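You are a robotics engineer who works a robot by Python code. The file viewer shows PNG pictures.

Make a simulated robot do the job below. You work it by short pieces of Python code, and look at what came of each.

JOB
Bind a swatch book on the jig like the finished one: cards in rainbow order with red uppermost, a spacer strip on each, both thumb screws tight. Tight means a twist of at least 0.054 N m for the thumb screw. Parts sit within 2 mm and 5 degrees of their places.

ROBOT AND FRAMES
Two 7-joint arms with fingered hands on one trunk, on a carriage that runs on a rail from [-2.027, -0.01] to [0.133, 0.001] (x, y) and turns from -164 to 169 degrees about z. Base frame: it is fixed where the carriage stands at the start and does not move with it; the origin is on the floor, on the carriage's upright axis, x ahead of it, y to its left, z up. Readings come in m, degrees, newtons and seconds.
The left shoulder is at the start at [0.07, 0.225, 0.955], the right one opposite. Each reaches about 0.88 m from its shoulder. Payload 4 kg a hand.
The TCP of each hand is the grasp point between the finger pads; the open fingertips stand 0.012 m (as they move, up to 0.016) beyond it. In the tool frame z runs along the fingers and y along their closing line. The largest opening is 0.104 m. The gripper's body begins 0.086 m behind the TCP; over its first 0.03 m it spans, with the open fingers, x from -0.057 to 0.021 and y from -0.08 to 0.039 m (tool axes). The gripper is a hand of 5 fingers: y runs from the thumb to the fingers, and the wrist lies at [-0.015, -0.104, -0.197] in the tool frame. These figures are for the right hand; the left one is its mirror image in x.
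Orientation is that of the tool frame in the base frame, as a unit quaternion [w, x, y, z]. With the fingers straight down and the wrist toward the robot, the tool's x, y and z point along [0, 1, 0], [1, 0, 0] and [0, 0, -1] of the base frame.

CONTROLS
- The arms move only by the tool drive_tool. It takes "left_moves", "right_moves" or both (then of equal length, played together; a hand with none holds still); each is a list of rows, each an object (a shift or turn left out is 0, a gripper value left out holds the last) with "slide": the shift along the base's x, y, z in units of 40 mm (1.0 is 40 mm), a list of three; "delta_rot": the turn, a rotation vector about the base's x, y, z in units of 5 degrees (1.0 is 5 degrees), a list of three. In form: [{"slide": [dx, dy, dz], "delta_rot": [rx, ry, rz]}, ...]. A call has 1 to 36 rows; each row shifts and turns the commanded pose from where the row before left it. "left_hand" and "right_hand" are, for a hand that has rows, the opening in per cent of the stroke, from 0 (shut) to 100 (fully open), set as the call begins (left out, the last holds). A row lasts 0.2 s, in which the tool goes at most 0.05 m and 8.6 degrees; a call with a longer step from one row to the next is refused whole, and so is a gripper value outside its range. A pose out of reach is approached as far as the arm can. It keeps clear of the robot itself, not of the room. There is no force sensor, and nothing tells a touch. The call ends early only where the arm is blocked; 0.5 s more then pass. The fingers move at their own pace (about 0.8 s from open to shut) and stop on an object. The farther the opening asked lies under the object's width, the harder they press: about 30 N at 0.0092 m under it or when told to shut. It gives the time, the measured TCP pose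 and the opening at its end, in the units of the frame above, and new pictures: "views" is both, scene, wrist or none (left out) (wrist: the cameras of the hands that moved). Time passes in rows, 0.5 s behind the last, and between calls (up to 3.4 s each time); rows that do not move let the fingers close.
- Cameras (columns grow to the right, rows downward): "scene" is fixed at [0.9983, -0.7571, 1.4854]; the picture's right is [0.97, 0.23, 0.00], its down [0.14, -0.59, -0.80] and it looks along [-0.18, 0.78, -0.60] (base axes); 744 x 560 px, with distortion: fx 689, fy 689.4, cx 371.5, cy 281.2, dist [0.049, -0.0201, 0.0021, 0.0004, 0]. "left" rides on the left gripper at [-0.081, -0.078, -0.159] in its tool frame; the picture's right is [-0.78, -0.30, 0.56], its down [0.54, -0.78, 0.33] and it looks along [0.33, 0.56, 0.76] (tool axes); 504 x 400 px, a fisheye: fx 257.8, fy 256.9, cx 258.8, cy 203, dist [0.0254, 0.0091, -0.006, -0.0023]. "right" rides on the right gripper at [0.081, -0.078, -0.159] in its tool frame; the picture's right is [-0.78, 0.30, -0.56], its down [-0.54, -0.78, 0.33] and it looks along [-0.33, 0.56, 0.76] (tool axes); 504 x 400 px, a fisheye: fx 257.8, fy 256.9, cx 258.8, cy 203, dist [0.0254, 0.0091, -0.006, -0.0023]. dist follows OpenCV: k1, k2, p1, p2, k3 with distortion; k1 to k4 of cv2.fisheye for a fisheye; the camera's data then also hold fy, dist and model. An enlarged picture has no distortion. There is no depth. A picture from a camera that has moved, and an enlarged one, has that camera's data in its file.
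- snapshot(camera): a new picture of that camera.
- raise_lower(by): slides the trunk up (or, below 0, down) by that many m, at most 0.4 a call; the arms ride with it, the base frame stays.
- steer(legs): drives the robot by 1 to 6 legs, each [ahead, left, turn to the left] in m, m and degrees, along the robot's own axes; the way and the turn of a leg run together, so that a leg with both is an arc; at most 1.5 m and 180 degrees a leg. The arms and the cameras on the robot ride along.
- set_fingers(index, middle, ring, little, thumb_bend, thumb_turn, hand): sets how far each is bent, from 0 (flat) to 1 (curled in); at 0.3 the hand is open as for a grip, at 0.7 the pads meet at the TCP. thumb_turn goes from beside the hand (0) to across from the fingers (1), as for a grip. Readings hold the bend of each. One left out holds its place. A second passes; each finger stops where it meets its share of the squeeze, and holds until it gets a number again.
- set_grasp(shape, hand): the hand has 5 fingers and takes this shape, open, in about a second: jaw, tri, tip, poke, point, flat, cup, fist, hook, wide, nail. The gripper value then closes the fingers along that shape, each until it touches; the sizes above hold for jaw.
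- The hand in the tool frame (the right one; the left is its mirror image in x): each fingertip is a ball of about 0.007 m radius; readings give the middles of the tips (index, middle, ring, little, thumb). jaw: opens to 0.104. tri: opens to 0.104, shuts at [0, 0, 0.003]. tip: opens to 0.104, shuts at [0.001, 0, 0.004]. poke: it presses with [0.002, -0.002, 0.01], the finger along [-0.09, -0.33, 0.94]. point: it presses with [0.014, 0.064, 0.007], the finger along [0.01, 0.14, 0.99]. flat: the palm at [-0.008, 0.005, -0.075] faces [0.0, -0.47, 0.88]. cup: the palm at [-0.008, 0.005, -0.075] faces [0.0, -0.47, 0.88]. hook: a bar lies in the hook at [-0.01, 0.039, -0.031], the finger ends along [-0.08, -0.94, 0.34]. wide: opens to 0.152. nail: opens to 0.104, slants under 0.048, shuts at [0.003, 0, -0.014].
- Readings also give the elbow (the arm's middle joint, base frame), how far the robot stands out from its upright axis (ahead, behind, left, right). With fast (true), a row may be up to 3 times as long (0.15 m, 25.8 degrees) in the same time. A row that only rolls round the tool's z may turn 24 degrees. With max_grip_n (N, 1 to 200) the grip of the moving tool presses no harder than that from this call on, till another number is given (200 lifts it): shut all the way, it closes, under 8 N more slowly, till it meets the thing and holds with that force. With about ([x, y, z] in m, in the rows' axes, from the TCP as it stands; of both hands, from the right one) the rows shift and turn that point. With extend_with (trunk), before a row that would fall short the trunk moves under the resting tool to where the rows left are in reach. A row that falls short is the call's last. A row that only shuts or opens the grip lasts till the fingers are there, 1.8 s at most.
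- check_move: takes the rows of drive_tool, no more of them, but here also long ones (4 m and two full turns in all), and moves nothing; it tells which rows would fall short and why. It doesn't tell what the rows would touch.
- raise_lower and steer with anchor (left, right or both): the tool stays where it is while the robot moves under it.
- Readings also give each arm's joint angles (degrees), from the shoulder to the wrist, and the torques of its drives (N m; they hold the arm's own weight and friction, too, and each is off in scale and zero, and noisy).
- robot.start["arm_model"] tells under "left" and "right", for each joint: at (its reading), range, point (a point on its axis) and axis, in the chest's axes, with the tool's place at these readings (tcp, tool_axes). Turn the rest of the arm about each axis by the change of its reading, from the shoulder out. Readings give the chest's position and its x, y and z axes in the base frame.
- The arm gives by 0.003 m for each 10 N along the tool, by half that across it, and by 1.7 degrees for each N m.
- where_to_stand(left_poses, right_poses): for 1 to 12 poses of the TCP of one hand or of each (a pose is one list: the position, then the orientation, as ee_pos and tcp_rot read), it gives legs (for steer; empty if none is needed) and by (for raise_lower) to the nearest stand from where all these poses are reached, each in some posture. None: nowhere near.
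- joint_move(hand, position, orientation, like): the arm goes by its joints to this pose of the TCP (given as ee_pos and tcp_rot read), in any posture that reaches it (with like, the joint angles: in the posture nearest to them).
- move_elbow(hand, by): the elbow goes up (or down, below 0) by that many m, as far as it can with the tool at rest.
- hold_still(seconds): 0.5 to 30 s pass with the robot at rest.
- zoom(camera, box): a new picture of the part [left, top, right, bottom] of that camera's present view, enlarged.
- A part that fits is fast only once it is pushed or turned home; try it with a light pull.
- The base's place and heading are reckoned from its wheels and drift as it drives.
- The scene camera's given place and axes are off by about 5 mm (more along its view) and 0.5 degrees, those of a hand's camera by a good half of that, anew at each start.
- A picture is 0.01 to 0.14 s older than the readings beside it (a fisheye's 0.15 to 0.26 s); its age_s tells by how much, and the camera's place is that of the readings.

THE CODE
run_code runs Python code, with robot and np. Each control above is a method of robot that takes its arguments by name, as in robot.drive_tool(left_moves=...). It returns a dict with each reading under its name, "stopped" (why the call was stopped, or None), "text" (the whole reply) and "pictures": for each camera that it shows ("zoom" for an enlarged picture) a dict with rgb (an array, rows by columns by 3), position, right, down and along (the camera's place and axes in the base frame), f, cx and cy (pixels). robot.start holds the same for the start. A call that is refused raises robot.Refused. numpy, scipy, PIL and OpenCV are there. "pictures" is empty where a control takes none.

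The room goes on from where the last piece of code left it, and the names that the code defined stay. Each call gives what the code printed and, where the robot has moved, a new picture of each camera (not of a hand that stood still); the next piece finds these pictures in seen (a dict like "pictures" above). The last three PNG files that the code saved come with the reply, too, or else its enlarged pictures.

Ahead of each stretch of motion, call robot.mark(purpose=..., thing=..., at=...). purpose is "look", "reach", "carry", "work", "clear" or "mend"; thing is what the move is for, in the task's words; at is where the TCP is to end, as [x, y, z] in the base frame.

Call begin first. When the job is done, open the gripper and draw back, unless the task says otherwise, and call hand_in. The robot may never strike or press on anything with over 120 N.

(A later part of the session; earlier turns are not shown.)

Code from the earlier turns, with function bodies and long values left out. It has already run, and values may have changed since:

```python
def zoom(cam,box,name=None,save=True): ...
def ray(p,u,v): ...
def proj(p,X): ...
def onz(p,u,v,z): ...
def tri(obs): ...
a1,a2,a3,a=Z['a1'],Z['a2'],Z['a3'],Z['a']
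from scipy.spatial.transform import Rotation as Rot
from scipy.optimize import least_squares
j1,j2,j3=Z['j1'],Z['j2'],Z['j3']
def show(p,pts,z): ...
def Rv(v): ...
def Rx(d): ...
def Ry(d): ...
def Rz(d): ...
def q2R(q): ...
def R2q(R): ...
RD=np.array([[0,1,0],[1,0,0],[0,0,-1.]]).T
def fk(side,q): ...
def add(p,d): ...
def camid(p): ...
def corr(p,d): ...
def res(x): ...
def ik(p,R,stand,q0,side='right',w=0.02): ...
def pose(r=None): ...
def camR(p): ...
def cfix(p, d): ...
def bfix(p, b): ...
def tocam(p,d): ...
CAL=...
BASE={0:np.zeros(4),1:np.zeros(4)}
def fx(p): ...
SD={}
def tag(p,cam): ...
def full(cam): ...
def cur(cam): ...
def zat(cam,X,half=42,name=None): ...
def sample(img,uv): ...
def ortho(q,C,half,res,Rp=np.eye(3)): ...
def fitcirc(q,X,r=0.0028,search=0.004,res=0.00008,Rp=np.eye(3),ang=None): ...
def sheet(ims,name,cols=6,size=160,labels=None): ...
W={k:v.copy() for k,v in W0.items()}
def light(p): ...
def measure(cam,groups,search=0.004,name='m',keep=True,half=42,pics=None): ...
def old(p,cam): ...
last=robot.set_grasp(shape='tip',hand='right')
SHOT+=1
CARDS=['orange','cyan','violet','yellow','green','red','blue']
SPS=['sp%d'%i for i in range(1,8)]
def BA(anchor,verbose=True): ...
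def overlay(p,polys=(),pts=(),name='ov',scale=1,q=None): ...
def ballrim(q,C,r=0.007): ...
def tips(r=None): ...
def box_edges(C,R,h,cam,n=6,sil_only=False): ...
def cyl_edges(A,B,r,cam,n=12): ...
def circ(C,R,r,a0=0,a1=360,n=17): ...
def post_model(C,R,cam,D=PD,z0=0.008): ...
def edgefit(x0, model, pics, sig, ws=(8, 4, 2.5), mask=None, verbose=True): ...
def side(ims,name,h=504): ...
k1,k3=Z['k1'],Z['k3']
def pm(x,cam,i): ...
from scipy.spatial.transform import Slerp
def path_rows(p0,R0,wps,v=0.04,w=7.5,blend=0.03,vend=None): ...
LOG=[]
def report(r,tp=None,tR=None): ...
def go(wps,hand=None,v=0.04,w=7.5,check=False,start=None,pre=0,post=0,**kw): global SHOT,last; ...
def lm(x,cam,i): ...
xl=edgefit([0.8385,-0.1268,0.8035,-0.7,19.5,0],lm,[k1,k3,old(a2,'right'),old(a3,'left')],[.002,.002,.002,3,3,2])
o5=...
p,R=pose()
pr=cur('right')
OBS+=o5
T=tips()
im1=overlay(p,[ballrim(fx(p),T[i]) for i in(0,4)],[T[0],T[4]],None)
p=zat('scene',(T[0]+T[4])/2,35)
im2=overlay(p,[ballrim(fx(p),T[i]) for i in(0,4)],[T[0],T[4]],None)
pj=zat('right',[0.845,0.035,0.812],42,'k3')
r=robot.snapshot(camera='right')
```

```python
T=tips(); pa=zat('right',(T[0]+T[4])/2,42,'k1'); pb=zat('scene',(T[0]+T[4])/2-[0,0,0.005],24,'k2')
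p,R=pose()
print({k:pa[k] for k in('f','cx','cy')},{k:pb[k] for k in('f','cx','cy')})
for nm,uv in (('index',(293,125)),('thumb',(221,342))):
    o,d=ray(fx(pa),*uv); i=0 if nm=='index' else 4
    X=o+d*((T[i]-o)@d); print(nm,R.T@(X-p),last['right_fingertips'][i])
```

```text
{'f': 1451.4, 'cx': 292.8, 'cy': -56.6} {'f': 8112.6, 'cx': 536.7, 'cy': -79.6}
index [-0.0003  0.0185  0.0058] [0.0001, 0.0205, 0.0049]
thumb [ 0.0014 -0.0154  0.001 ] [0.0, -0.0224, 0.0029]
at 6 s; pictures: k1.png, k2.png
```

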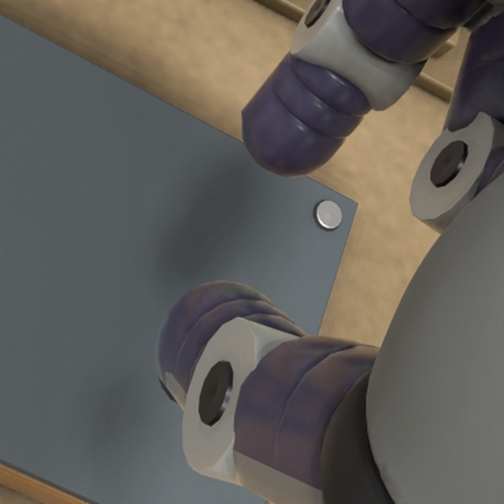

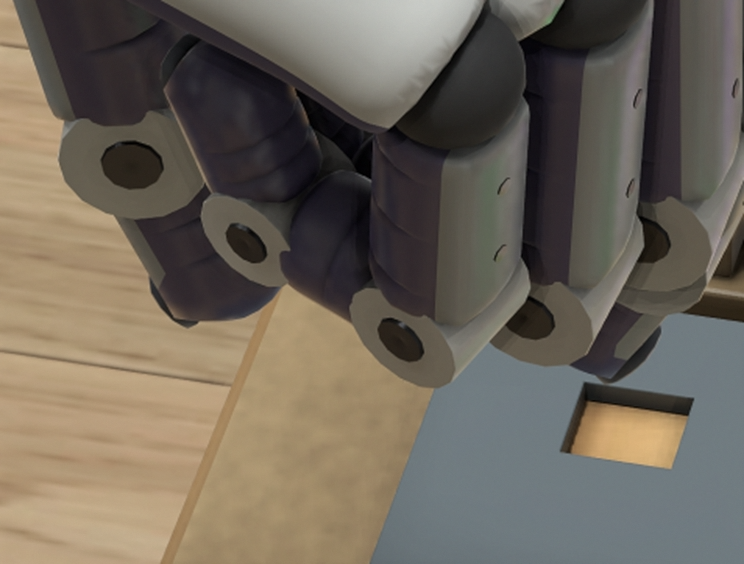

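```python
for nm,ua,ub,i in (('index',(293,125),(598,316),0),('thumb',(221,342),(216,258),4)):
    X,er=tri([(fx(pa),*ua),(fx(pb),*ub)]); print(nm,R.T@(X-p),er,last['right_fingertips'][i])
print(R.T@(fx(pa)['position']-p))
print(W['greenL'],W['sp1L'])
```

```text
index [-0.0012  0.0227  0.0092] [0.0022, 0.0022] [0.0001, 0.0205, 0.0049]
thumb [-0.0017 -0.0166  0.0052] [0.0029, 0.0029] [0.0, -0.0224, 0.0029]
[ 0.0792 -0.0745 -0.1558]
[ 0.9579 -0.0118  0.8148] [0.8441 0.0882 0.8139]
at 6 s; pictures: none, as the robot has not moved
```

```python
def toolray(p_,u,v):
    o,d=ray(fx(p_),u,v); return R.T@(o-p),R.T@d
def atx(p_,u,v,x):
    o,d=toolray(p_,u,v); return o+d*(x-o[0])/d[0]
for x in (0.006,0.008,0.010,0.012): print('IP right',atx(pa,216,392,x),' scene',atx(pb,131,165,-x))
for x in (-0.003,0,0.003): print('thumb right',atx(pa,224,346,x),' scene',atx(pb,222,250,x),'index right',atx(pa,293,125,x),' scene',atx(pb,598,316,x))
print(pa['age_s'],pb['age_s'])
zat('right',(T[0]+T[4])/2+[0,0,0.02],90,'k1'); zat('scene',(T[0]+T[4])/2+[-0.02,0,0.03],55,'k2')
```

```text
IP right [ 0.006  -0.0253 -0.0112]  scene [-0.006  -0.0275 -0.0109]
IP right [ 0.008  -0.0267 -0.0152]  scene [-0.008  -0.0268 -0.0131]
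IP right [ 0.01   -0.028  -0.0191]  scene [-0.01   -0.0261 -0.0152]
IP right [ 0.012  -0.0293 -0.0231]  scene [-0.012  -0.0255 -0.0174]
thumb right [-0.003  -0.0128  0.0087]  scene [-0.003  -0.0185  0.004 ] index right [-0.003   0.0217  0.0113]  scene [-0.003   0.0253  0.0055]
thumb right [ 0.     -0.015   0.0027]  scene [ 0.     -0.0194  0.0073] index right [0.     0.0182 0.0052]  scene [0.     0.0245 0.0087]
thumb right [ 0.003  -0.0173 -0.0033]  scene [ 0.003  -0.0204  0.0106] index right [ 0.003   0.0146 -0.0009]  scene [0.003  0.0238 0.012 ]
0.222 0.042
at 6 s; pictures: k1.png, k2.png
```

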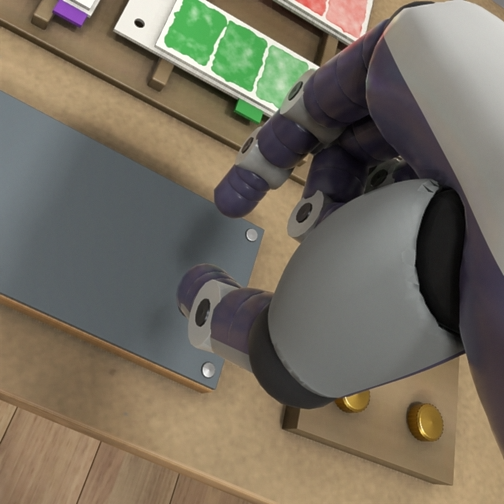

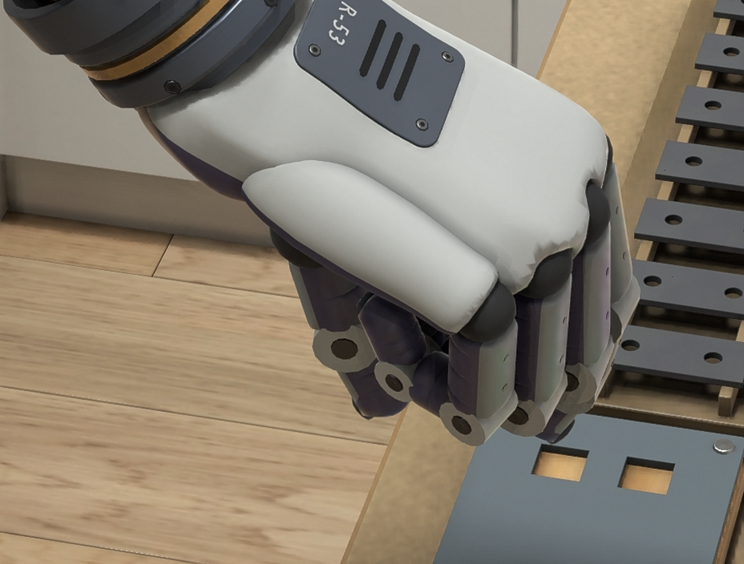

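```python
import inspect
PRI={'right':(np.zeros(3),0.0012)}
def BA(anchor,verbose=True,shot_sig=(.0006,.08)):
    keys=sorted({o[0] for o in OBS if sum(1 for p in OBS if p[0]==o[0])>1}); obs=[o for o in OBS if o[0] in keys]
    shots=sorted({o[1]['shot'] for o in obs if o[1]['cam']!='scene'}); stands=sorted({o[1]['stand'] for o in obs if o[1]['cam']!='scene'}-{anchor})
    cams=['scene','right','left']; n1=18; n2=n1+4*len(stands); n3=n2+6*len(shots)
    grp={}
    for o in obs: grp.setdefault((o[1]['cam'],o[1]['shot'] if o[1]['cam']!='scene' else 0,o[1]['stand'] if o[1]['cam']!='scene' else 0),[]).append(o)
    G=[]
    for (cam,sh,st),os_ in grp.items():
        p0=os_[0][1]; R=camR(p0)
        d=np.array([R.T@ray(o[1],o[2],o[3])[1] for o in os_]); G.append((cam,sh,st,p0,d,[keys.index(o[0]) for o in os_]))
    def unpack(x):
        for i,c_ in enumerate(cams): CAL[c_]=x[6*i:6*i+6].copy()
        BASE[anchor]=np.zeros(4)
        for i,s_ in enumerate(stands): BASE[s_]=x[n1+4*i:n1+4*i+4].copy()
        for i,s_ in enumerate(shots): SD[s_]=x[n2+6*i:n2+6*i+6].copy()
        return x[n3:].reshape(-1,3)
    sig=np.r_[[.005]*3+[np.radians(.5)]*3,[PRI['right'][1]]*3+[np.radians(.3)]*3,[.003]*3+[np.radians(.3)]*3,[.005,.005,.0005,np.radians(.7)]*len(stands),([shot_sig[0]]*3+[np.radians(shot_sig[1])]*3)*len(shots)]
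    mu=np.zeros(n3); mu[6:9]=PRI['right'][0]
    def rs(x):
        X=unpack(x); r=[]
        for cam,sh,st,p0,d,idx in G:
            q=fx(p0); c_=(X[idx]-q['position'])@camR(q); c_/=np.linalg.norm(c_,axis=1)[:,None]
            r.append(((c_-d)/(0.0001 if cam=='scene' else 0.00025)).ravel())
        r.append((x[:n3]-mu)/sig)
        for g_ in (CARDS,SPS,['front','back']):
            z=np.array([X[keys.index(g+s)][2] for g in g_ for s in 'LR' if g+s in keys]); r.append((z-z.mean())/0.00005)
        dd=np.array([np.linalg.norm(X[keys.index(g+'L')]-X[keys.index(g+'R')]) for g in CARDS+SPS+['front','back']]); r.append((dd-0.026)/0.0001)
        return np.concatenate(r)
    x0=np.r_[np.concatenate([CAL[c_] for c_ in cams]),np.concatenate([BASE.get(s_,np.zeros(4)) for s_ in stands]),np.concatenate([SD.get(s_,np.zeros(6)) for s_ in shots]),np.array([W[k] for k in keys]).ravel()]
    s=least_squares(rs,x0,loss='soft_l1',f_scale=2,x_scale=0.001,max_nfev=60); X=unpack(s.x)
    for k,Xk in zip(keys,X): W[k]=Xk.copy()
    cov=np.linalg.pinv(s.jac.T@s.jac); sd=np.sqrt(np.diag(cov))
    if verbose:
        print('rms',np.sqrt(np.mean(s.fun**2)))
        for i,c_ in enumerate(cams): print(c_,(CAL[c_][:3]*1e3).round(2),np.degrees(CAL[c_][3:]).round(2),'sd',(sd[6*i:6*i+3]*1e3).round(2))
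        for s_ in stands: print('stand',s_,(BASE[s_][:3]*1e3).round(2),np.degrees(BASE[s_][3]).round(2))
        for s_ in shots: print(s_,(SD[s_][:3]*1e3).round(2),np.degrees(SD[s_][3:]).round(2))
        print('greenL',W['greenL'],'sp1L',W['sp1L'])
BA(1)
j1s=old(j1,'scene')
def sq(C,R,a,n=7):
    t=np.linspace(-.8,.8,n)*a/2; o=np.full(n,a/2); z=0*t
    return [C+np.c_[t,s*o,z]@R.T for s in(-1,1)]+[C+np.c_[s*o,t,z]@R.T for s in(-1,1)]
def jigm(x,cam,i):
    R=Rz(x[3]); return sq(x[:3]-R[:,0]*x[5]/2,R,x[4])+sq(x[:3]+R[:,0]*x[5]/2,R,x[4])
A=tri([(fx(j1s),218,234),(fx(pj),224,313)]); B=tri([(fx(j1s),477,340),(fx(pj),394,190)]); print(A,B)
xj=edgefit([*(A[0]+B[0])/2,0,0.0146,0.026],jigm,[j1s,pj],[.002,.002,.002,2,.001,.0005]); print(xj,xj[4:]*1e3)
side([overlay(p_,jigm(xj,0,0),name=None) for p_ in (j1s,pj)],'k2')
k1s=k1
xl=edgefit(xl+np.r_[W['greenL']-[0.9547,-0.0125,0.8151],0,0,0],lm,[k1,k3,old(a2,'right'),old(a3,'left')],[.002,.002,.002,3,3,2],ws=(12,6,3)); print(xl)
side([overlay(p_,lm(xl,fx(p_)['position'],0),name=None) for p_ in (k1,k3)],'k3')
```

```text
rms 0.32597918882596366
scene [-0.72 -3.77 -3.41] [ 0.61  0.3  -0.3 ] sd [2.73 1.73 1.83]
right [ 0.6  -0.76  1.81] [ 0.2  -0.29 -0.02] sd [1.08 1.04 1.46]
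left [-0.81 -1.22 -5.74] [-0.38 -0.13 -0.08] sd [1.54 1.5  1.8 ]
stand 0 [ 1.72 -3.01 -0.02] -0.34
('left', 0) [-0.03 -0.05 -0.17] [-0.02 -0.01 -0.01]
('right', 0) [-0.09  0.    0.18] [-0.02  0.04  0.02]
('right', 1) [-0.28 -0.9   0.18] [-0.07  0.02  0.09]
('right', 3) [0.57 0.61 0.01] [ 0.13 -0.09 -0.11]
greenL [ 0.9547 -0.0111  0.8182] sp1L [0.8408 0.0886 0.8173]
(array([0.8243, 0.0373, 0.8161]), [0.0, 0.0]) (array([0.8651, 0.0231, 0.816 ]), [0.0001, 0.0001])
inliers [(56, 56), (56, 56)] med 0.24
[0.8447 0.0303 0.8159 0.2811 0.0146 0.026 ] [14.6052 25.9878]
inliers [(69, 75), (46, 75), (66, 75), (69, 75)] med 0.61
[ 0.8385 -0.127   0.8071 -0.4239 20.5954  0.5108]
at 6 s; pictures: k2.png, k3.png
```

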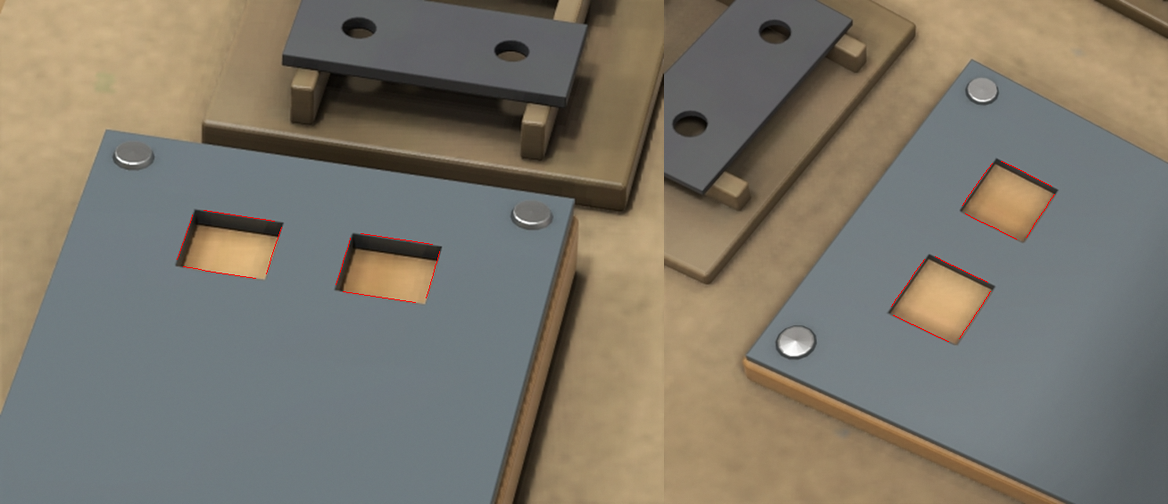

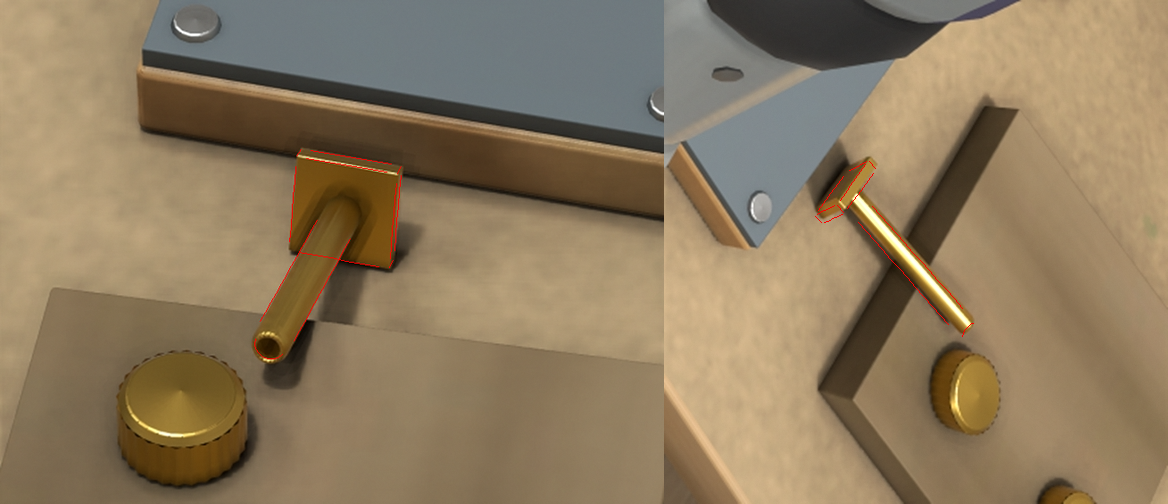

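```python
RL=Rz(xl[3])@Rx(90-xl[4])@Rz(xl[5]); gp=xl[:3]+RL[:,2]*0.017
Rg=Rz(xl[3])@Rx(15)@RD; PIN=np.array([0.0005,-0.0005,0.004])
tg=gp-Rg@PIN; print(gp,tg)
robot.mark(purpose='reach',thing='leaning post',at=tg.round(4).tolist())
go([(tg-Rg[:,2]*0.045,Rg),(tg-Rg[:,2]*0.014,Rg,0.015)],hand=20)
T=tips(); pa=zat('right',gp,42); pb=zat('scene',gp+[0,0,0.01],35)
side([overlay(p_,lm(xl,fx(p_)['position'],0)+[ballrim(fx(p_),T[i]) for i in(0,4)],[gp],name=None) for p_ in (pa,pb)],'k2')
```

```text
[ 0.8383 -0.143   0.8131] [ 0.8388 -0.1445  0.8168]
t7.3 pos [ 0.8371 -0.1449  0.8295] err mm [-1.7  3.2 -0.8] deg [0.11 0.02 0.26] w 0.0201 stopped None 
 q [79.3, 83.3, -67.6, 102.9, -108.2, 67.3, -124.7] chest z 0.9542 tips [-0.0001, 0.0175, 0.0037] [-0.0003, -0.0172, 0.0031]
at 7 s; pictures: scene, right, k2.png
```

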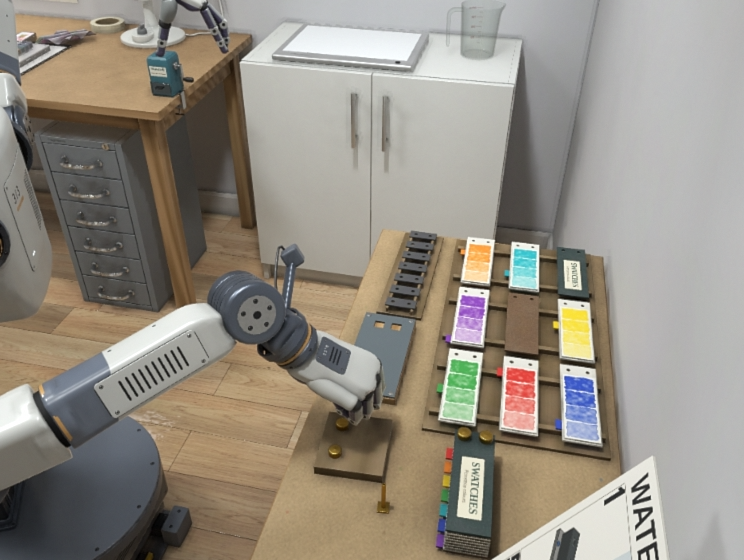

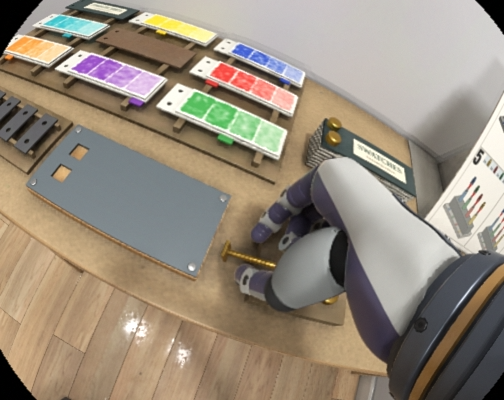

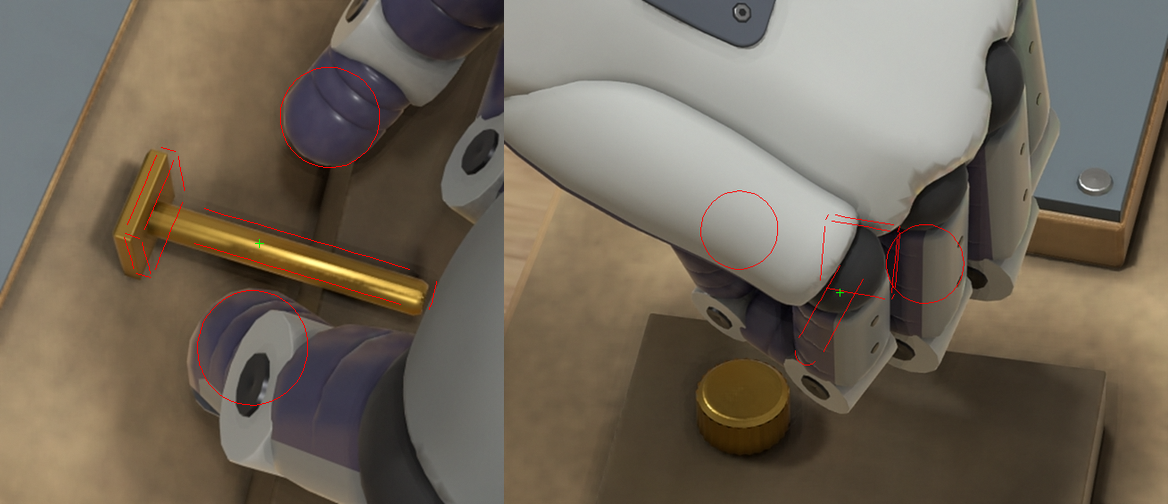

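```python
def settle(s=0.5):
    global last,SHOT
    last=robot.hold_still(seconds=s); SHOT+=1
pa0=cur('right')['position']; print(pa0)
settle(); report(last); print(cur('right')['position'])
T=tips(); pa=zat('right',gp,42)
overlay(pa,lm(xl,fx(pa)['position'],0)+[ballrim(fx(pa),T[i]) for i in(0,4)],[gp],name='k2')
o6=measure('right',['sp1','sp2','violet','green','red','blue','back','yellow'],0.004,'m1')
p,R=pose(); pr=cur('right'); print(R.T@(pr['position']-p))
```

```text
[ 0.7593 -0.1081  1.0056]
t7.9 pos [ 0.8372 -0.1449  0.8294] w 0.0201 stopped None 
 q [79.3, 83.3, -67.6, 102.8, -108.2, 67.3, -124.6] chest z 0.9542 tips [-0.0001, 0.0175, 0.0037] [-0.0003, -0.0172, 0.0031]
[ 0.7595 -0.1081  1.0056]
[ 0.0811 -0.0784 -0.1603]
at 8 s; pictures: scene, k2.png, m1.png
```

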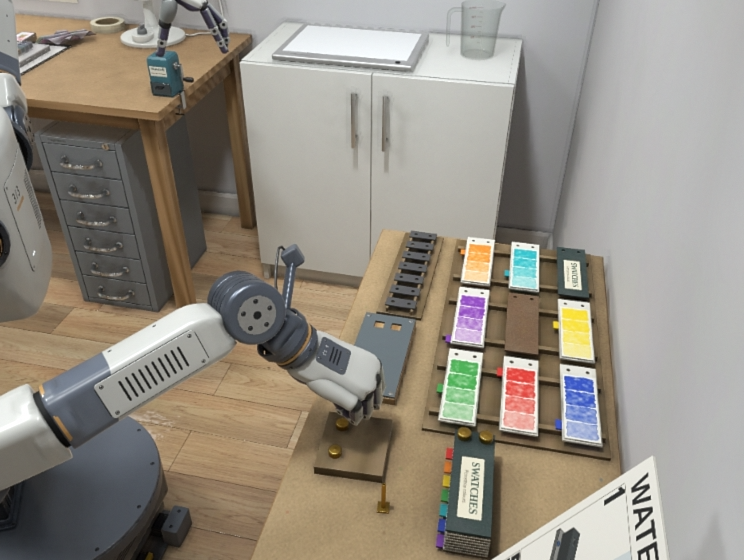

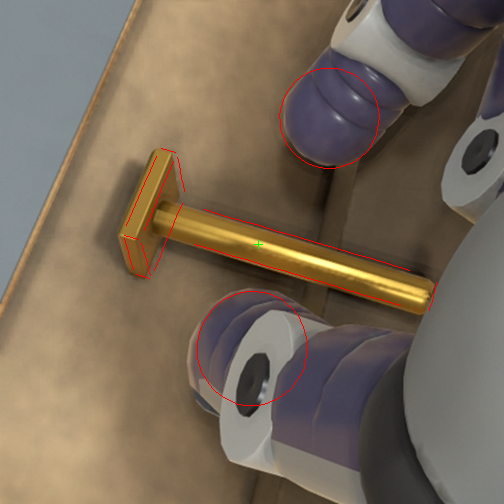

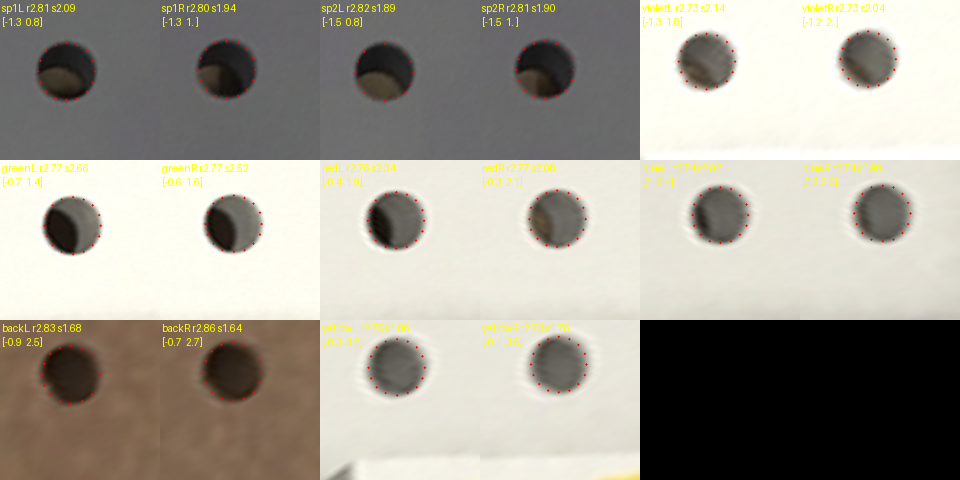

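```python
def locate(obs,sig=(0.001,0.12),verbose=True):
    # correction of this shot's camera pose from known points
    p0=obs[0][1]; sh=p0['shot']; R=camR(p0)
    d=np.array([R.T@ray(o[1],o[2],o[3])[1] for o in obs]); X=np.array([W[o[0]] for o in obs])
    def rs(x):
        SD[sh]=x; q=fx(p0); c_=(X-q['position'])@camR(q); c_/=np.linalg.norm(c_,axis=1)[:,None]
        return np.r_[((c_-d)/0.0003).ravel(),x[:3]/sig[0],x[3:]/np.radians(sig[1])]
    s=least_squares(rs,np.zeros(6),loss='soft_l1',f_scale=2,x_scale=0.001); SD[sh]=s.x
    if verbose: print('shot corr world mm',(R@s.x[:3]*1e3).round(2),'deg',np.degrees(R@s.x[3:]).round(2),'rms',np.sqrt(np.mean(s.fun**2)).round(2))
locate(o6)
def lm2(x,cam,i): return post_model(x[:3],Rz(x[3])@Rx(90-x[4])@Rz(x[5]),cam)
x2=edgefit(xl,lm2,[pa,k1],[.002,.002,.002,3,3,2],ws=(10,5,3)); print(xl,x2)
q=fx(pa); p,R=pose()
MC=np.array([0.081,-0.078,-0.159]); MR=R.T@camR(cur('right'))
def truepose(p_):
    q=fx(p_); c=cfix(dict(position=MC,right=MR[:,0],down=MR[:,1],along=MR[:,2]),CAL['right'])
    Rt=camR(q)@camR(c).T; return q['position']-Rt@c['position'],Rt
pt,Rt=truepose(pa); print('true',pt,np.degrees(Rot.from_matrix(Rt@Rg.T).as_rotvec()),'read',p, 'MR',MR)
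```

```text
shot corr world mm [ 0.76 -0.09  0.42] deg [-0.07  0.13 -0.3 ] rms 0.43
inliers [(72, 75), (73, 75)] med 0.37
[ 0.8385 -0.127   0.8071 -0.4239 20.5954  0.5108] [ 0.8385 -0.127   0.8072 -0.6846 19.8461  0.5008]
true [ 0.837  -0.1458  0.831 ] [ 0.0513  0.3195 -0.0926] read [ 0.8372 -0.1449  0.8294] MR [[-0.7762 -0.5343 -0.3347]
 [ 0.2936 -0.776   0.5582]
 [-0.558   0.335   0.7592]]
at 8 s; pictures: none, as the robot has not moved
```

```python
EST=(pt,Rt)
def mv(wps,**kw):
    global EST
    r=go(wps,start=EST,**kw)
    if not kw.get('check'): EST=(LOG[-1][0].copy(),LOG[-1][1].copy())
    return r
def grip(val,n=None,rows=1):
    global last,SHOT
    kw={} if n is None else dict(max_grip_n=n)
    last=robot.drive_tool(right_moves=[dict(slide=[0,0,0],delta_rot=[0,0,0])]*rows,right_hand=float(val),**kw); SHOT+=1; report(last,*EST)
xl=(xl+x2)/2; RL=Rz(xl[3])@Rx(90-xl[4])@Rz(xl[5]); gp=xl[:3]+RL[:,2]*0.017
Rg=Rz(xl[3])@Rx(15)@RD; PIN=np.array([0.000,0.0,0.0035]); tg=gp-Rg@PIN
mv([(tg,Rg,0.008)],post=1)
pa=zat('right',gp,42); T=tips(); im1=overlay(pa,lm(xl,fx(pa)['position'],0)+[ballrim(fx(pa),T[i]) for i in(0,4)],[gp],name=None)
grip(0,6,rows=3)
pa=zat('right',gp,42); T=tips(); im2=overlay(pa,lm(xl,fx(pa)['position'],0)+[ballrim(fx(pa),T[i]) for i in(0,4)],[gp],name=None)
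side([im1,im2],'k2')
```

```text
t8.8 pos [ 0.8391 -0.1429  0.8177] err mm [0.8 1.  1.3] deg [ 0.28 -0.47  0.41] w 0.0201 stopped None 
 q [77.6, 83.6, -68.5, 103.4, -109.6, 64.5, -123.5] chest z 0.9542 tips [-0.0001, 0.0175, 0.0037] [-0.0003, -0.0172, 0.0031]
t10.7 pos [ 0.8391 -0.1431  0.8181] err mm [0.8 0.8 1.7] deg [ 0.28 -0.31  0.43] w 0.0012 stopped None 
 q [77.7, 83.6, -68.5, 103.4, -109.6, 64.6, -123.5] chest z 0.9542 tips [0.0012, 0.0076, 0.004] [0.0001, -0.0071, 0.0027]
at 11 s; pictures: scene, right, k2.png
```

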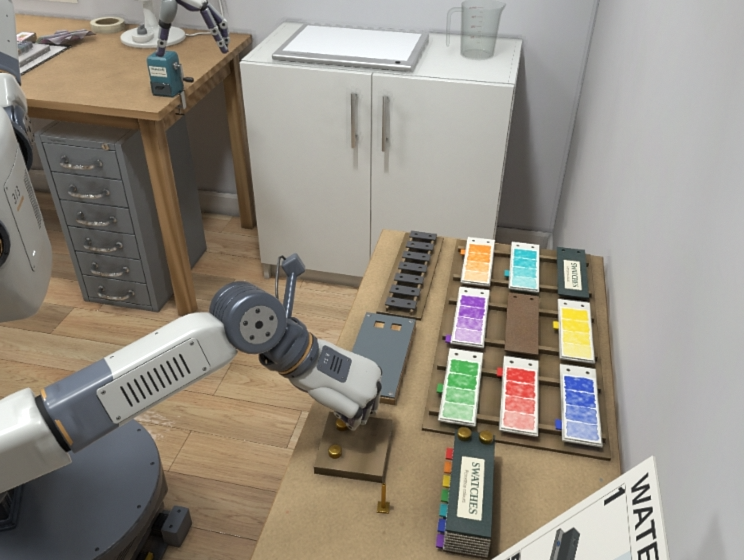

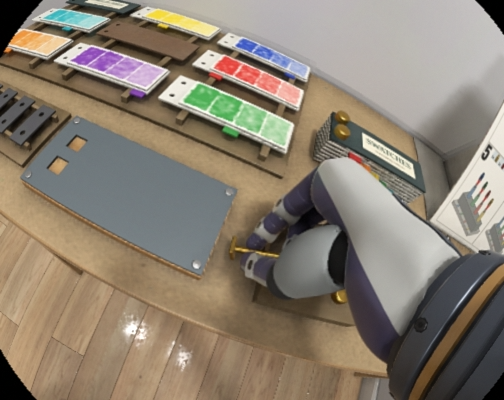

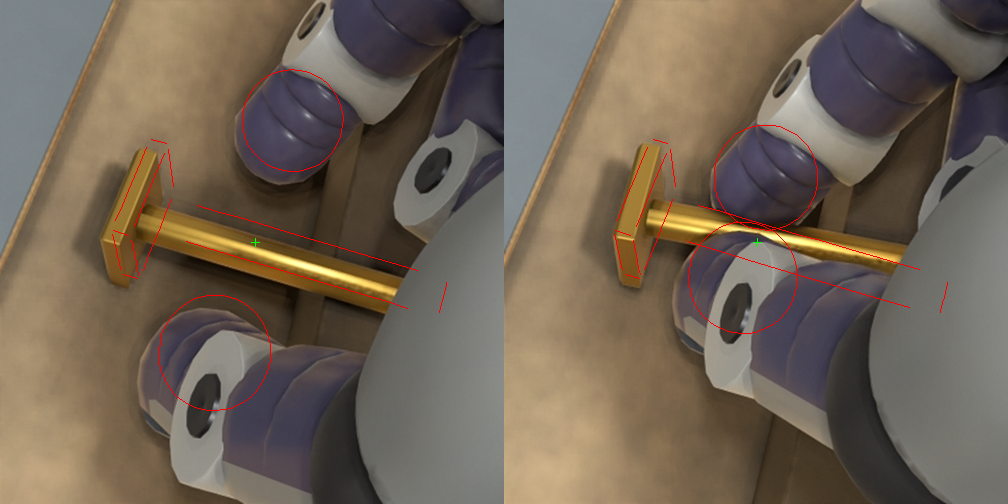

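```python
robot.mark(purpose='carry',thing='leaning post',at=[0.832,0.030,0.833])
mv([(EST[0]+[0,0.003,0.032],Rg,0.012)],post=1)
pa=zat('right',EST[0]+Rg@PIN,42,'k1'); pb=zat('scene',EST[0]+Rg@PIN,35,'k2')
```

```text
t12.1 pos [ 0.8387 -0.1413  0.847 ] err mm [ 0.4 -0.4 -1.4] deg [ 0.28 -0.31  0.43] w 0.0012 stopped None 
 q [80.4, 82.3, -65.8, 102.6, -108.0, 69.8, -124.9] chest z 0.9542 tips [0.0012, 0.0076, 0.004] [0.0001, -0.0071, 0.0027]
at 12 s; pictures: scene, right, k1.png, k2.png
```

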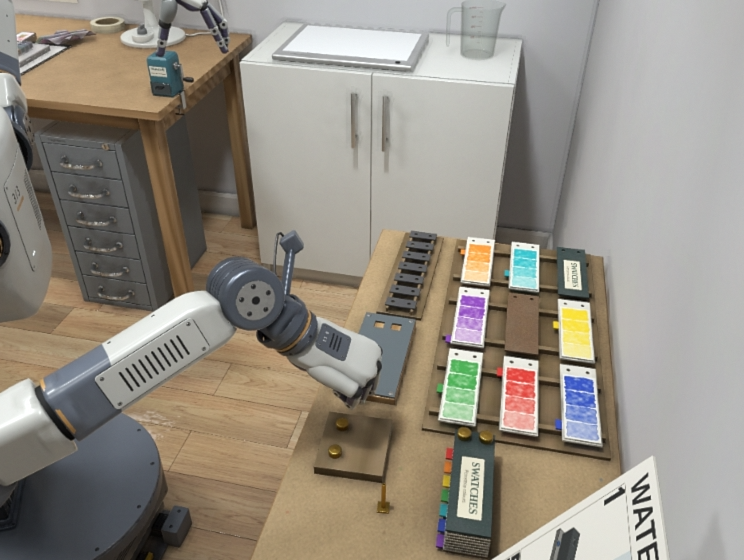

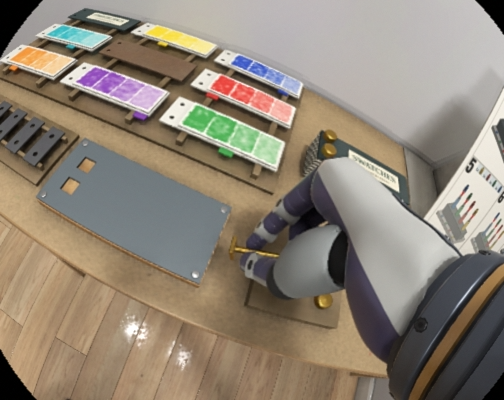

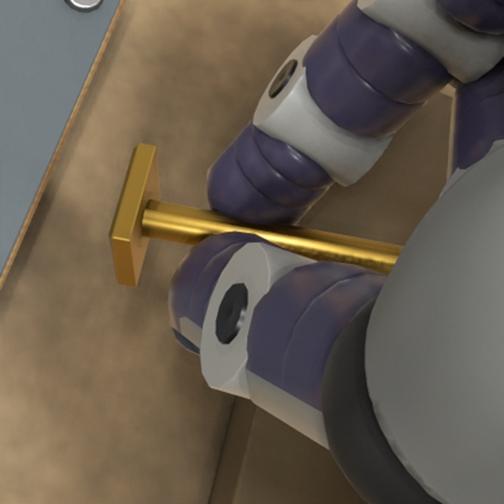

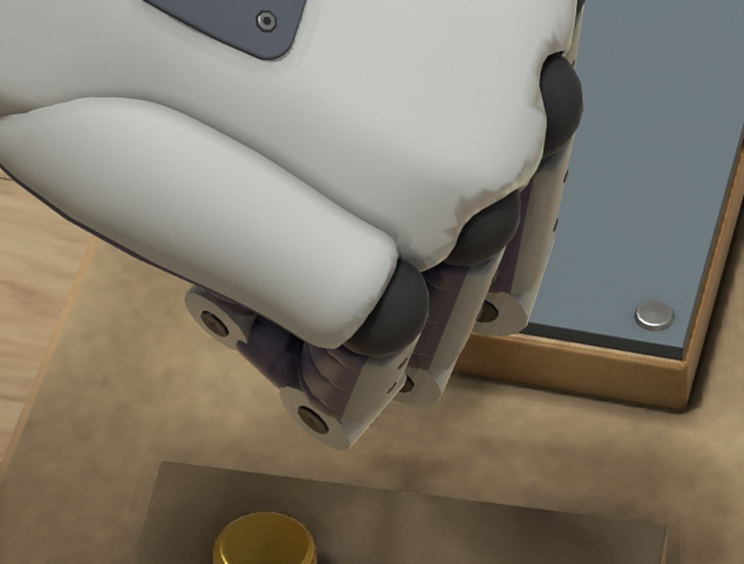

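```python
def toolcam(p_):
    c=cfix(dict(position=MC,right=MR[:,0],down=MR[:,1],along=MR[:,2]),CAL['right'])
    q={k:v for k,v in p_.items() if k not in('cam','shot','stand')}; q.update({k:c[k] for k in('position','right','down','along')}); return q
Rp0=Rg.T@RL; Cp0=Rg.T@(xl[:3]-tg)
def inhand(x): 
    Rn=Rv(np.radians(x[3:6]))@Rp0; return x[:3],Rn
def hm(x,cam,i): return post_model(*inhand(x),cam,z0=0.0045)
qa=toolcam(pa)
# manual corners first
def corners(C,R):
    h=0.007; return {(sx,sy,sz):C+R@np.array([sx*h,sy*h,sz*0.003]) for sx in(-1,1) for sy in(-1,1) for sz in(0,1)}
cs=corners(Cp0,Rp0)
for k,v in cs.items(): print(k,proj(qa,v)[0].round(0))
```

```text
(-1, -1, 0) [111. 280.]
(-1, -1, 1) [132. 287.]
(-1, 1, 0) [101. 237.]
(-1, 1, 1) [123. 243.]
(1, -1, 0) [147. 190.]
(1, -1, 1) [167. 196.]
(1, 1, 0) [139. 143.]
(1, 1, 1) [161. 149.]
at 12 s; pictures: none, as the robot has not moved
```

```python
man={(-1,-1,0):(116,283),(-1,-1,1):(137,287),(-1,1,0):(110,235),(-1,1,1):(131,239),(1,1,0):(137,144),(1,1,1):(156,147)}
def rs(x):
    cs=corners(*inhand(x)); C,Rn=inhand(x)
    return np.r_[np.concatenate([proj(qa,cs[k])[0]-v for k,v in man.items()]),(C+Rn[:,2]*0.017-PIN)/0.0015,x[3:]/10]
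xh=least_squares(rs,np.r_[Cp0,0,0,0],x_scale=[.001]*3+[1]*3).x; print(xh)
def mk(i,U,X): 
    s=(X-inhand(xh)[0])@inhand(xh)[1]; return ~((s[:,2]>0.008)&((s[:,0]<0)|(s[:,2]<0.024)|(s[:,2]>0.034)))
xh=edgefit(xh,hm,[qa],[.001,.001,.001,4,4,4],ws=(6,4,2.5),mask=mk); print(xh)
C,Rn=inhand(xh); print('grip pt',C+Rn[:,2]*0.017,'axis',Rn[:,2])
overlay(pa,hm(xh,qa['position'],0),q=qa,name='k1',scale=1.6)
def tool_for(Cw,Rw,C,Rn): Rt=Rw@Rn.T; return Cw-Rt@C,Rt
RJ=Rz(xj[3]); PK=[xj[:3]+RJ[:,0]*s*0.013 for s in(-1,1)]
tp,tR=tool_for(PK[0]+[0,0,0.008],RJ,C,Rn); print(tp,tR, 'cam',tp+tR@MC,'wrist',tp+tR@[-0.015,-0.104,-0.197])
mv([(EST[0]+[0,0.04,0.03],None),(tp+[0,-0.02,0.04],tR),(tp,tR,0.015)],check=True)
```

```text
[ 0.0131  0.0006  0.015   6.3267  0.5169 -3.4213]
inliers [(49, 75)] med 0.26
[ 0.0131  0.0004  0.0145  5.3374  0.2971 -4.3054]
grip pt [-0.0007  0.0023  0.0049] axis [-0.8156  0.1148 -0.5671]
[0.829  0.0346 0.8428] [[ 0.0775  0.993   0.0895]
 [ 0.5734  0.0291 -0.8187]
 [-0.8156  0.1148 -0.5671]] cam [0.7436 0.209  0.858 ] wrist [0.7069 0.1843 0.9548]
15 every row is in reach
right fingertips at the last pose, as now bent (base frame): [[0.838, 0.033, 0.841], [0.821, 0.077, 0.883], [0.816, 0.074, 0.899], [0.815, 0.072, 0.913], [0.823, 0.032, 0.84]]
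at 12 s; pictures: scene, k1.png
```

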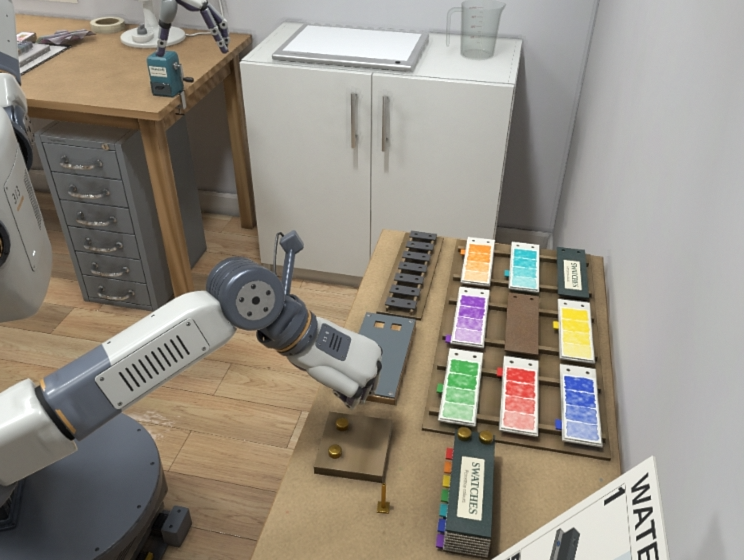

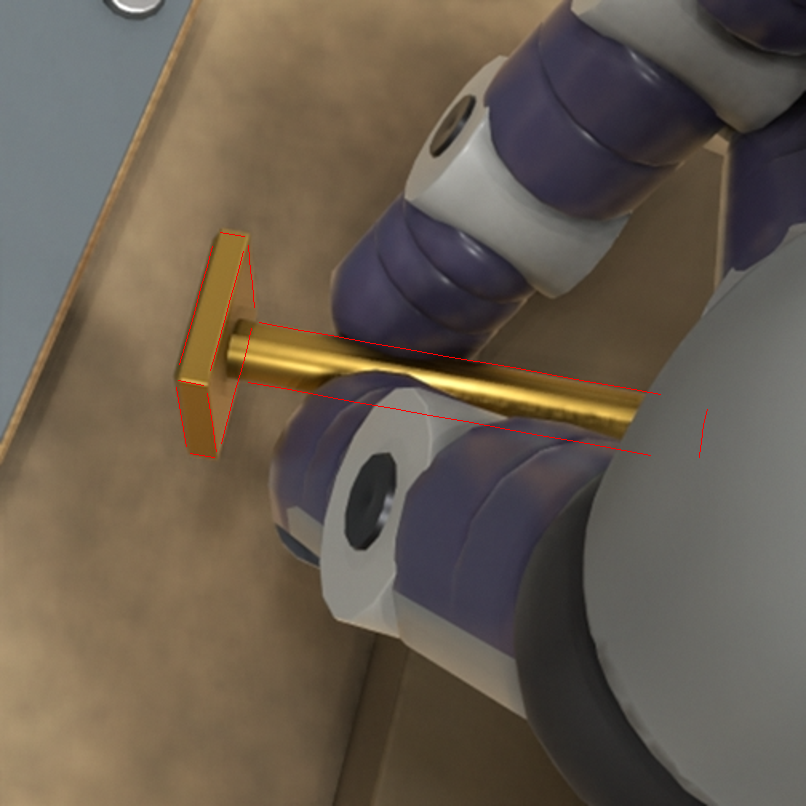

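```python
mv([(EST[0]+[0,0.04,0.025],Rx(-15)@EST[1]),(tp+[0,-0.02,0.03],tR),(tp,tR,0.015)],post=2)
pa=zat('right',PK[0]+[0.008,0,0.01],48,'k1'); pb=zat('scene',PK[0]+[0.008,0,0.018],26,'k2')
```

```text
t15.2 pos [0.8285 0.0367 0.8424] err mm [-0.5  2.1 -0.4] deg [ 0.05 -0.05  0.33] w 0.0012 stopped None 
 q [108.2, 21.4, -120.0, 78.5, -125.0, 109.1, -121.7] chest z 0.9545 tips [0.0012, 0.0076, 0.004] [0.0001, -0.0071, 0.0027]
at 15 s; pictures: scene, right, k1.png, k2.png
```

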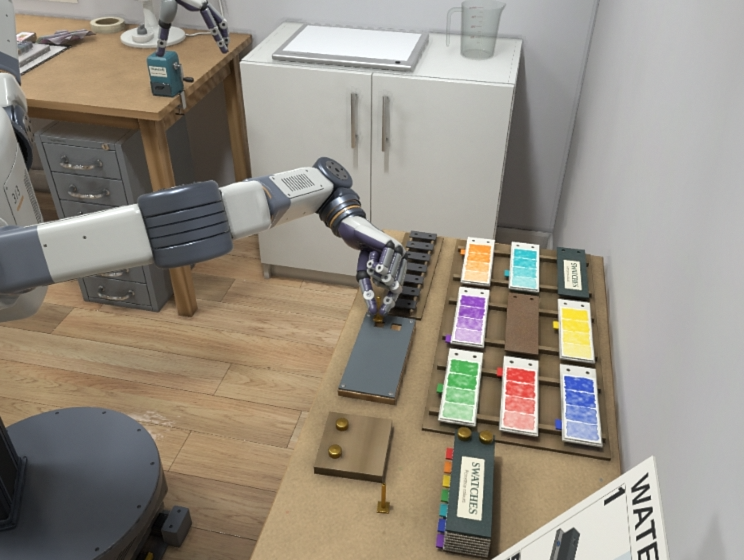

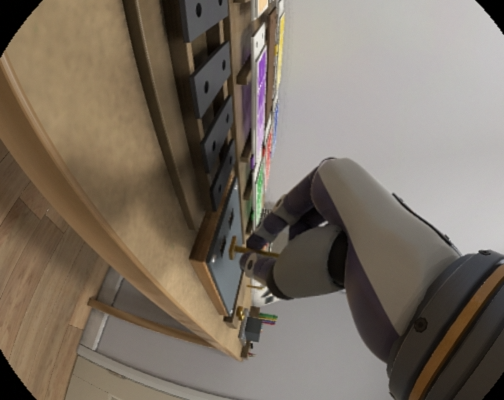

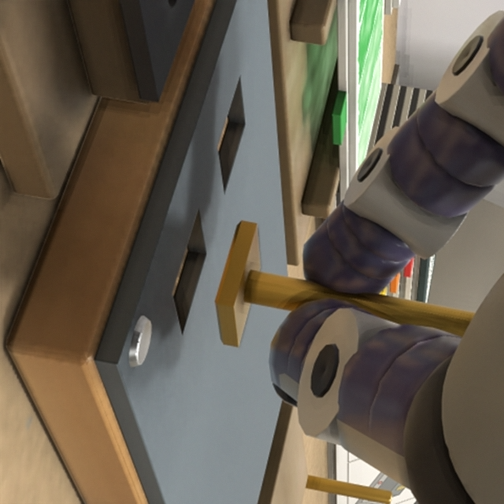

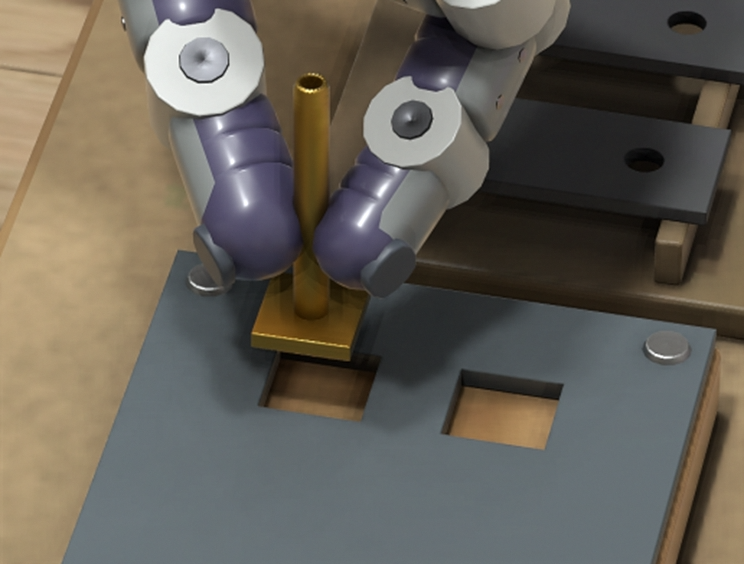

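```python
o7=measure('right',['sp2','sp3','sp4','sp5'],0.006,'m1',half=60)
for i,nm in enumerate('AB'):
    for sx in(-1,1):
        for sy in(-1,1): W['pk%s%+d%+d'%(nm,sx,sy)]=PK[i]+RJ@np.array([sx*.0073,sy*.0073,0])
o7b=[('pkA+1+1',pa,199,210),('pkA+1-1',pa,206,257),('pkA-1-1',pa,183,334),('pkA-1+1',pa,174,294),('pkB+1+1',pa,240,76),('pkB+1-1',pa,245,125),('pkB-1-1',pa,225,193),('pkB-1+1',pa,218,155)]
locate(o7+o7b,sig=(0.002,0.2))
for o in o7+o7b: print(o[0],(proj(fx(o[1]),W[o[0]])[0]-o[2:]).round(1),end='; ')
print(truepose(pa)[0],EST[0])
```

```text
shot corr world mm [ 5.57 -1.03 -3.98] deg [-0.43 -0.56 -1.4 ] rms 10.5
sp2L [1.4 6.5]; sp2R [ 0.4 -0.8]; sp3L [-0.   1.4]; sp3R [-0.4 -6.1]; sp4L [ -3.4 -14.5]; sp4R [ -1.8 -20.6]; sp5L [-0.2 19.3]; sp5R [3.4 6.7]; pkA+1+1 [-0.2  1.5]; pkA+1-1 [ 1.  -1.4]; pkA-1-1 [0.5 5.6]; pkA-1+1 [-0.5  4.7]; pkB+1+1 [-1.  -2.4]; pkB+1-1 [-0.6 -2.9]; pkB-1-1 [-1.   1.8]; pkB-1+1 [-0.8 -6.6]; [0.8295 0.0333 0.8409] [0.829  0.0346 0.8428]
at 15 s; pictures: m1.png
```

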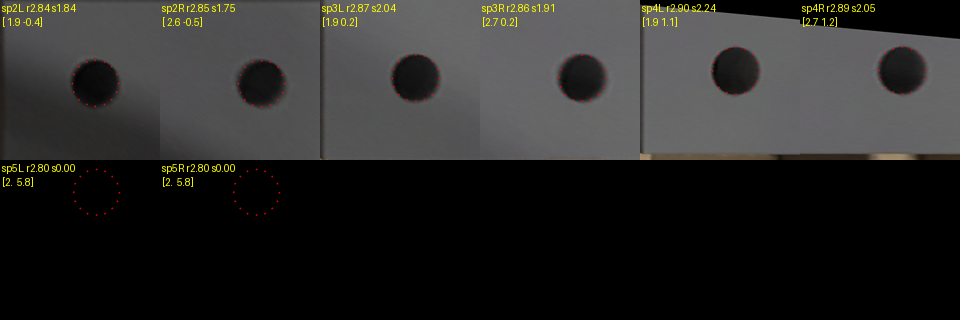

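```python
o7=o7[:6]; locate(o7+o7b,sig=(0.002,0.2))
for o in o7+o7b: print(o[0],(proj(fx(o[1]),W[o[0]])[0]-o[2:]).round(1),end='; ')
pt,Rt=truepose(pa); print('\n',pt,EST[0],np.degrees(Rot.from_matrix(Rt@EST[1].T).as_rotvec()))
def wm(x,cam,i): return post_model(x[:3],Rv(np.radians(x[3:6]))@RJ,cam,z0=0.0045)
def mk(i,U,X):
    s=X[:,2]-x0[2]
    return ~((s>0.009)&(s<0.026)) if i==1 else ~((s>0.009)&((s<0.024)|(s>0.034)|(X[:,0]<x0[0])))
x0=np.r_[pt+Rt@C,np.degrees(Rot.from_matrix(Rt@Rn@RJ.T).as_rotvec())]; print(x0)
xw=edgefit(x0,wm,[pa,pb],[.002,.002,.002,3,3,3],ws=(10,6,3),mask=mk); print(xw,'vs pocket mm',(xw[:3]-PK[0])*1e3)
side([overlay(p_,wm(xw,fx(p_)['position'],0)+jigm(xj,0,0),name=None) for p_ in (pa,pb)],'k2',h=620)
```

```text
shot corr world mm [ 0.47 -1.51 -1.03] deg [ 0.08 -0.05 -0.06] rms 3.2
sp2L [0.8 0.5]; sp2R [0.3 0.5]; sp3L [ 0.2 -0.4]; sp3R [-0.3 -0.1]; sp4L [-0.3 -0.2]; sp4R [-0.7  0.3]; pkA+1+1 [-0.4 -0.7]; pkA+1-1 [ 0.9 -1.9]; pkA-1-1 [-0.4  3. ]; pkA-1+1 [-1.6  0.2]; pkB+1+1 [-0.2 -0.4]; pkB+1-1 [0.4 0.1]; pkB-1-1 [-0.5  2.8]; pkB-1+1 [-0.6 -6.8]; 
 [0.8284 0.0349 0.8416] [0.829  0.0346 0.8428] [ 0.2234 -0.0474  0.19  ]
[ 0.8311  0.0306  0.8226  0.2234 -0.0474  0.19  ]
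inliers [(47, 75), (44, 75)] med 0.6
[ 0.8308  0.0314  0.8225  0.0512 -1.6655 -0.3156] vs pocket mm [-0.869   1.1609  6.6731]
at 15 s; pictures: k2.png
```

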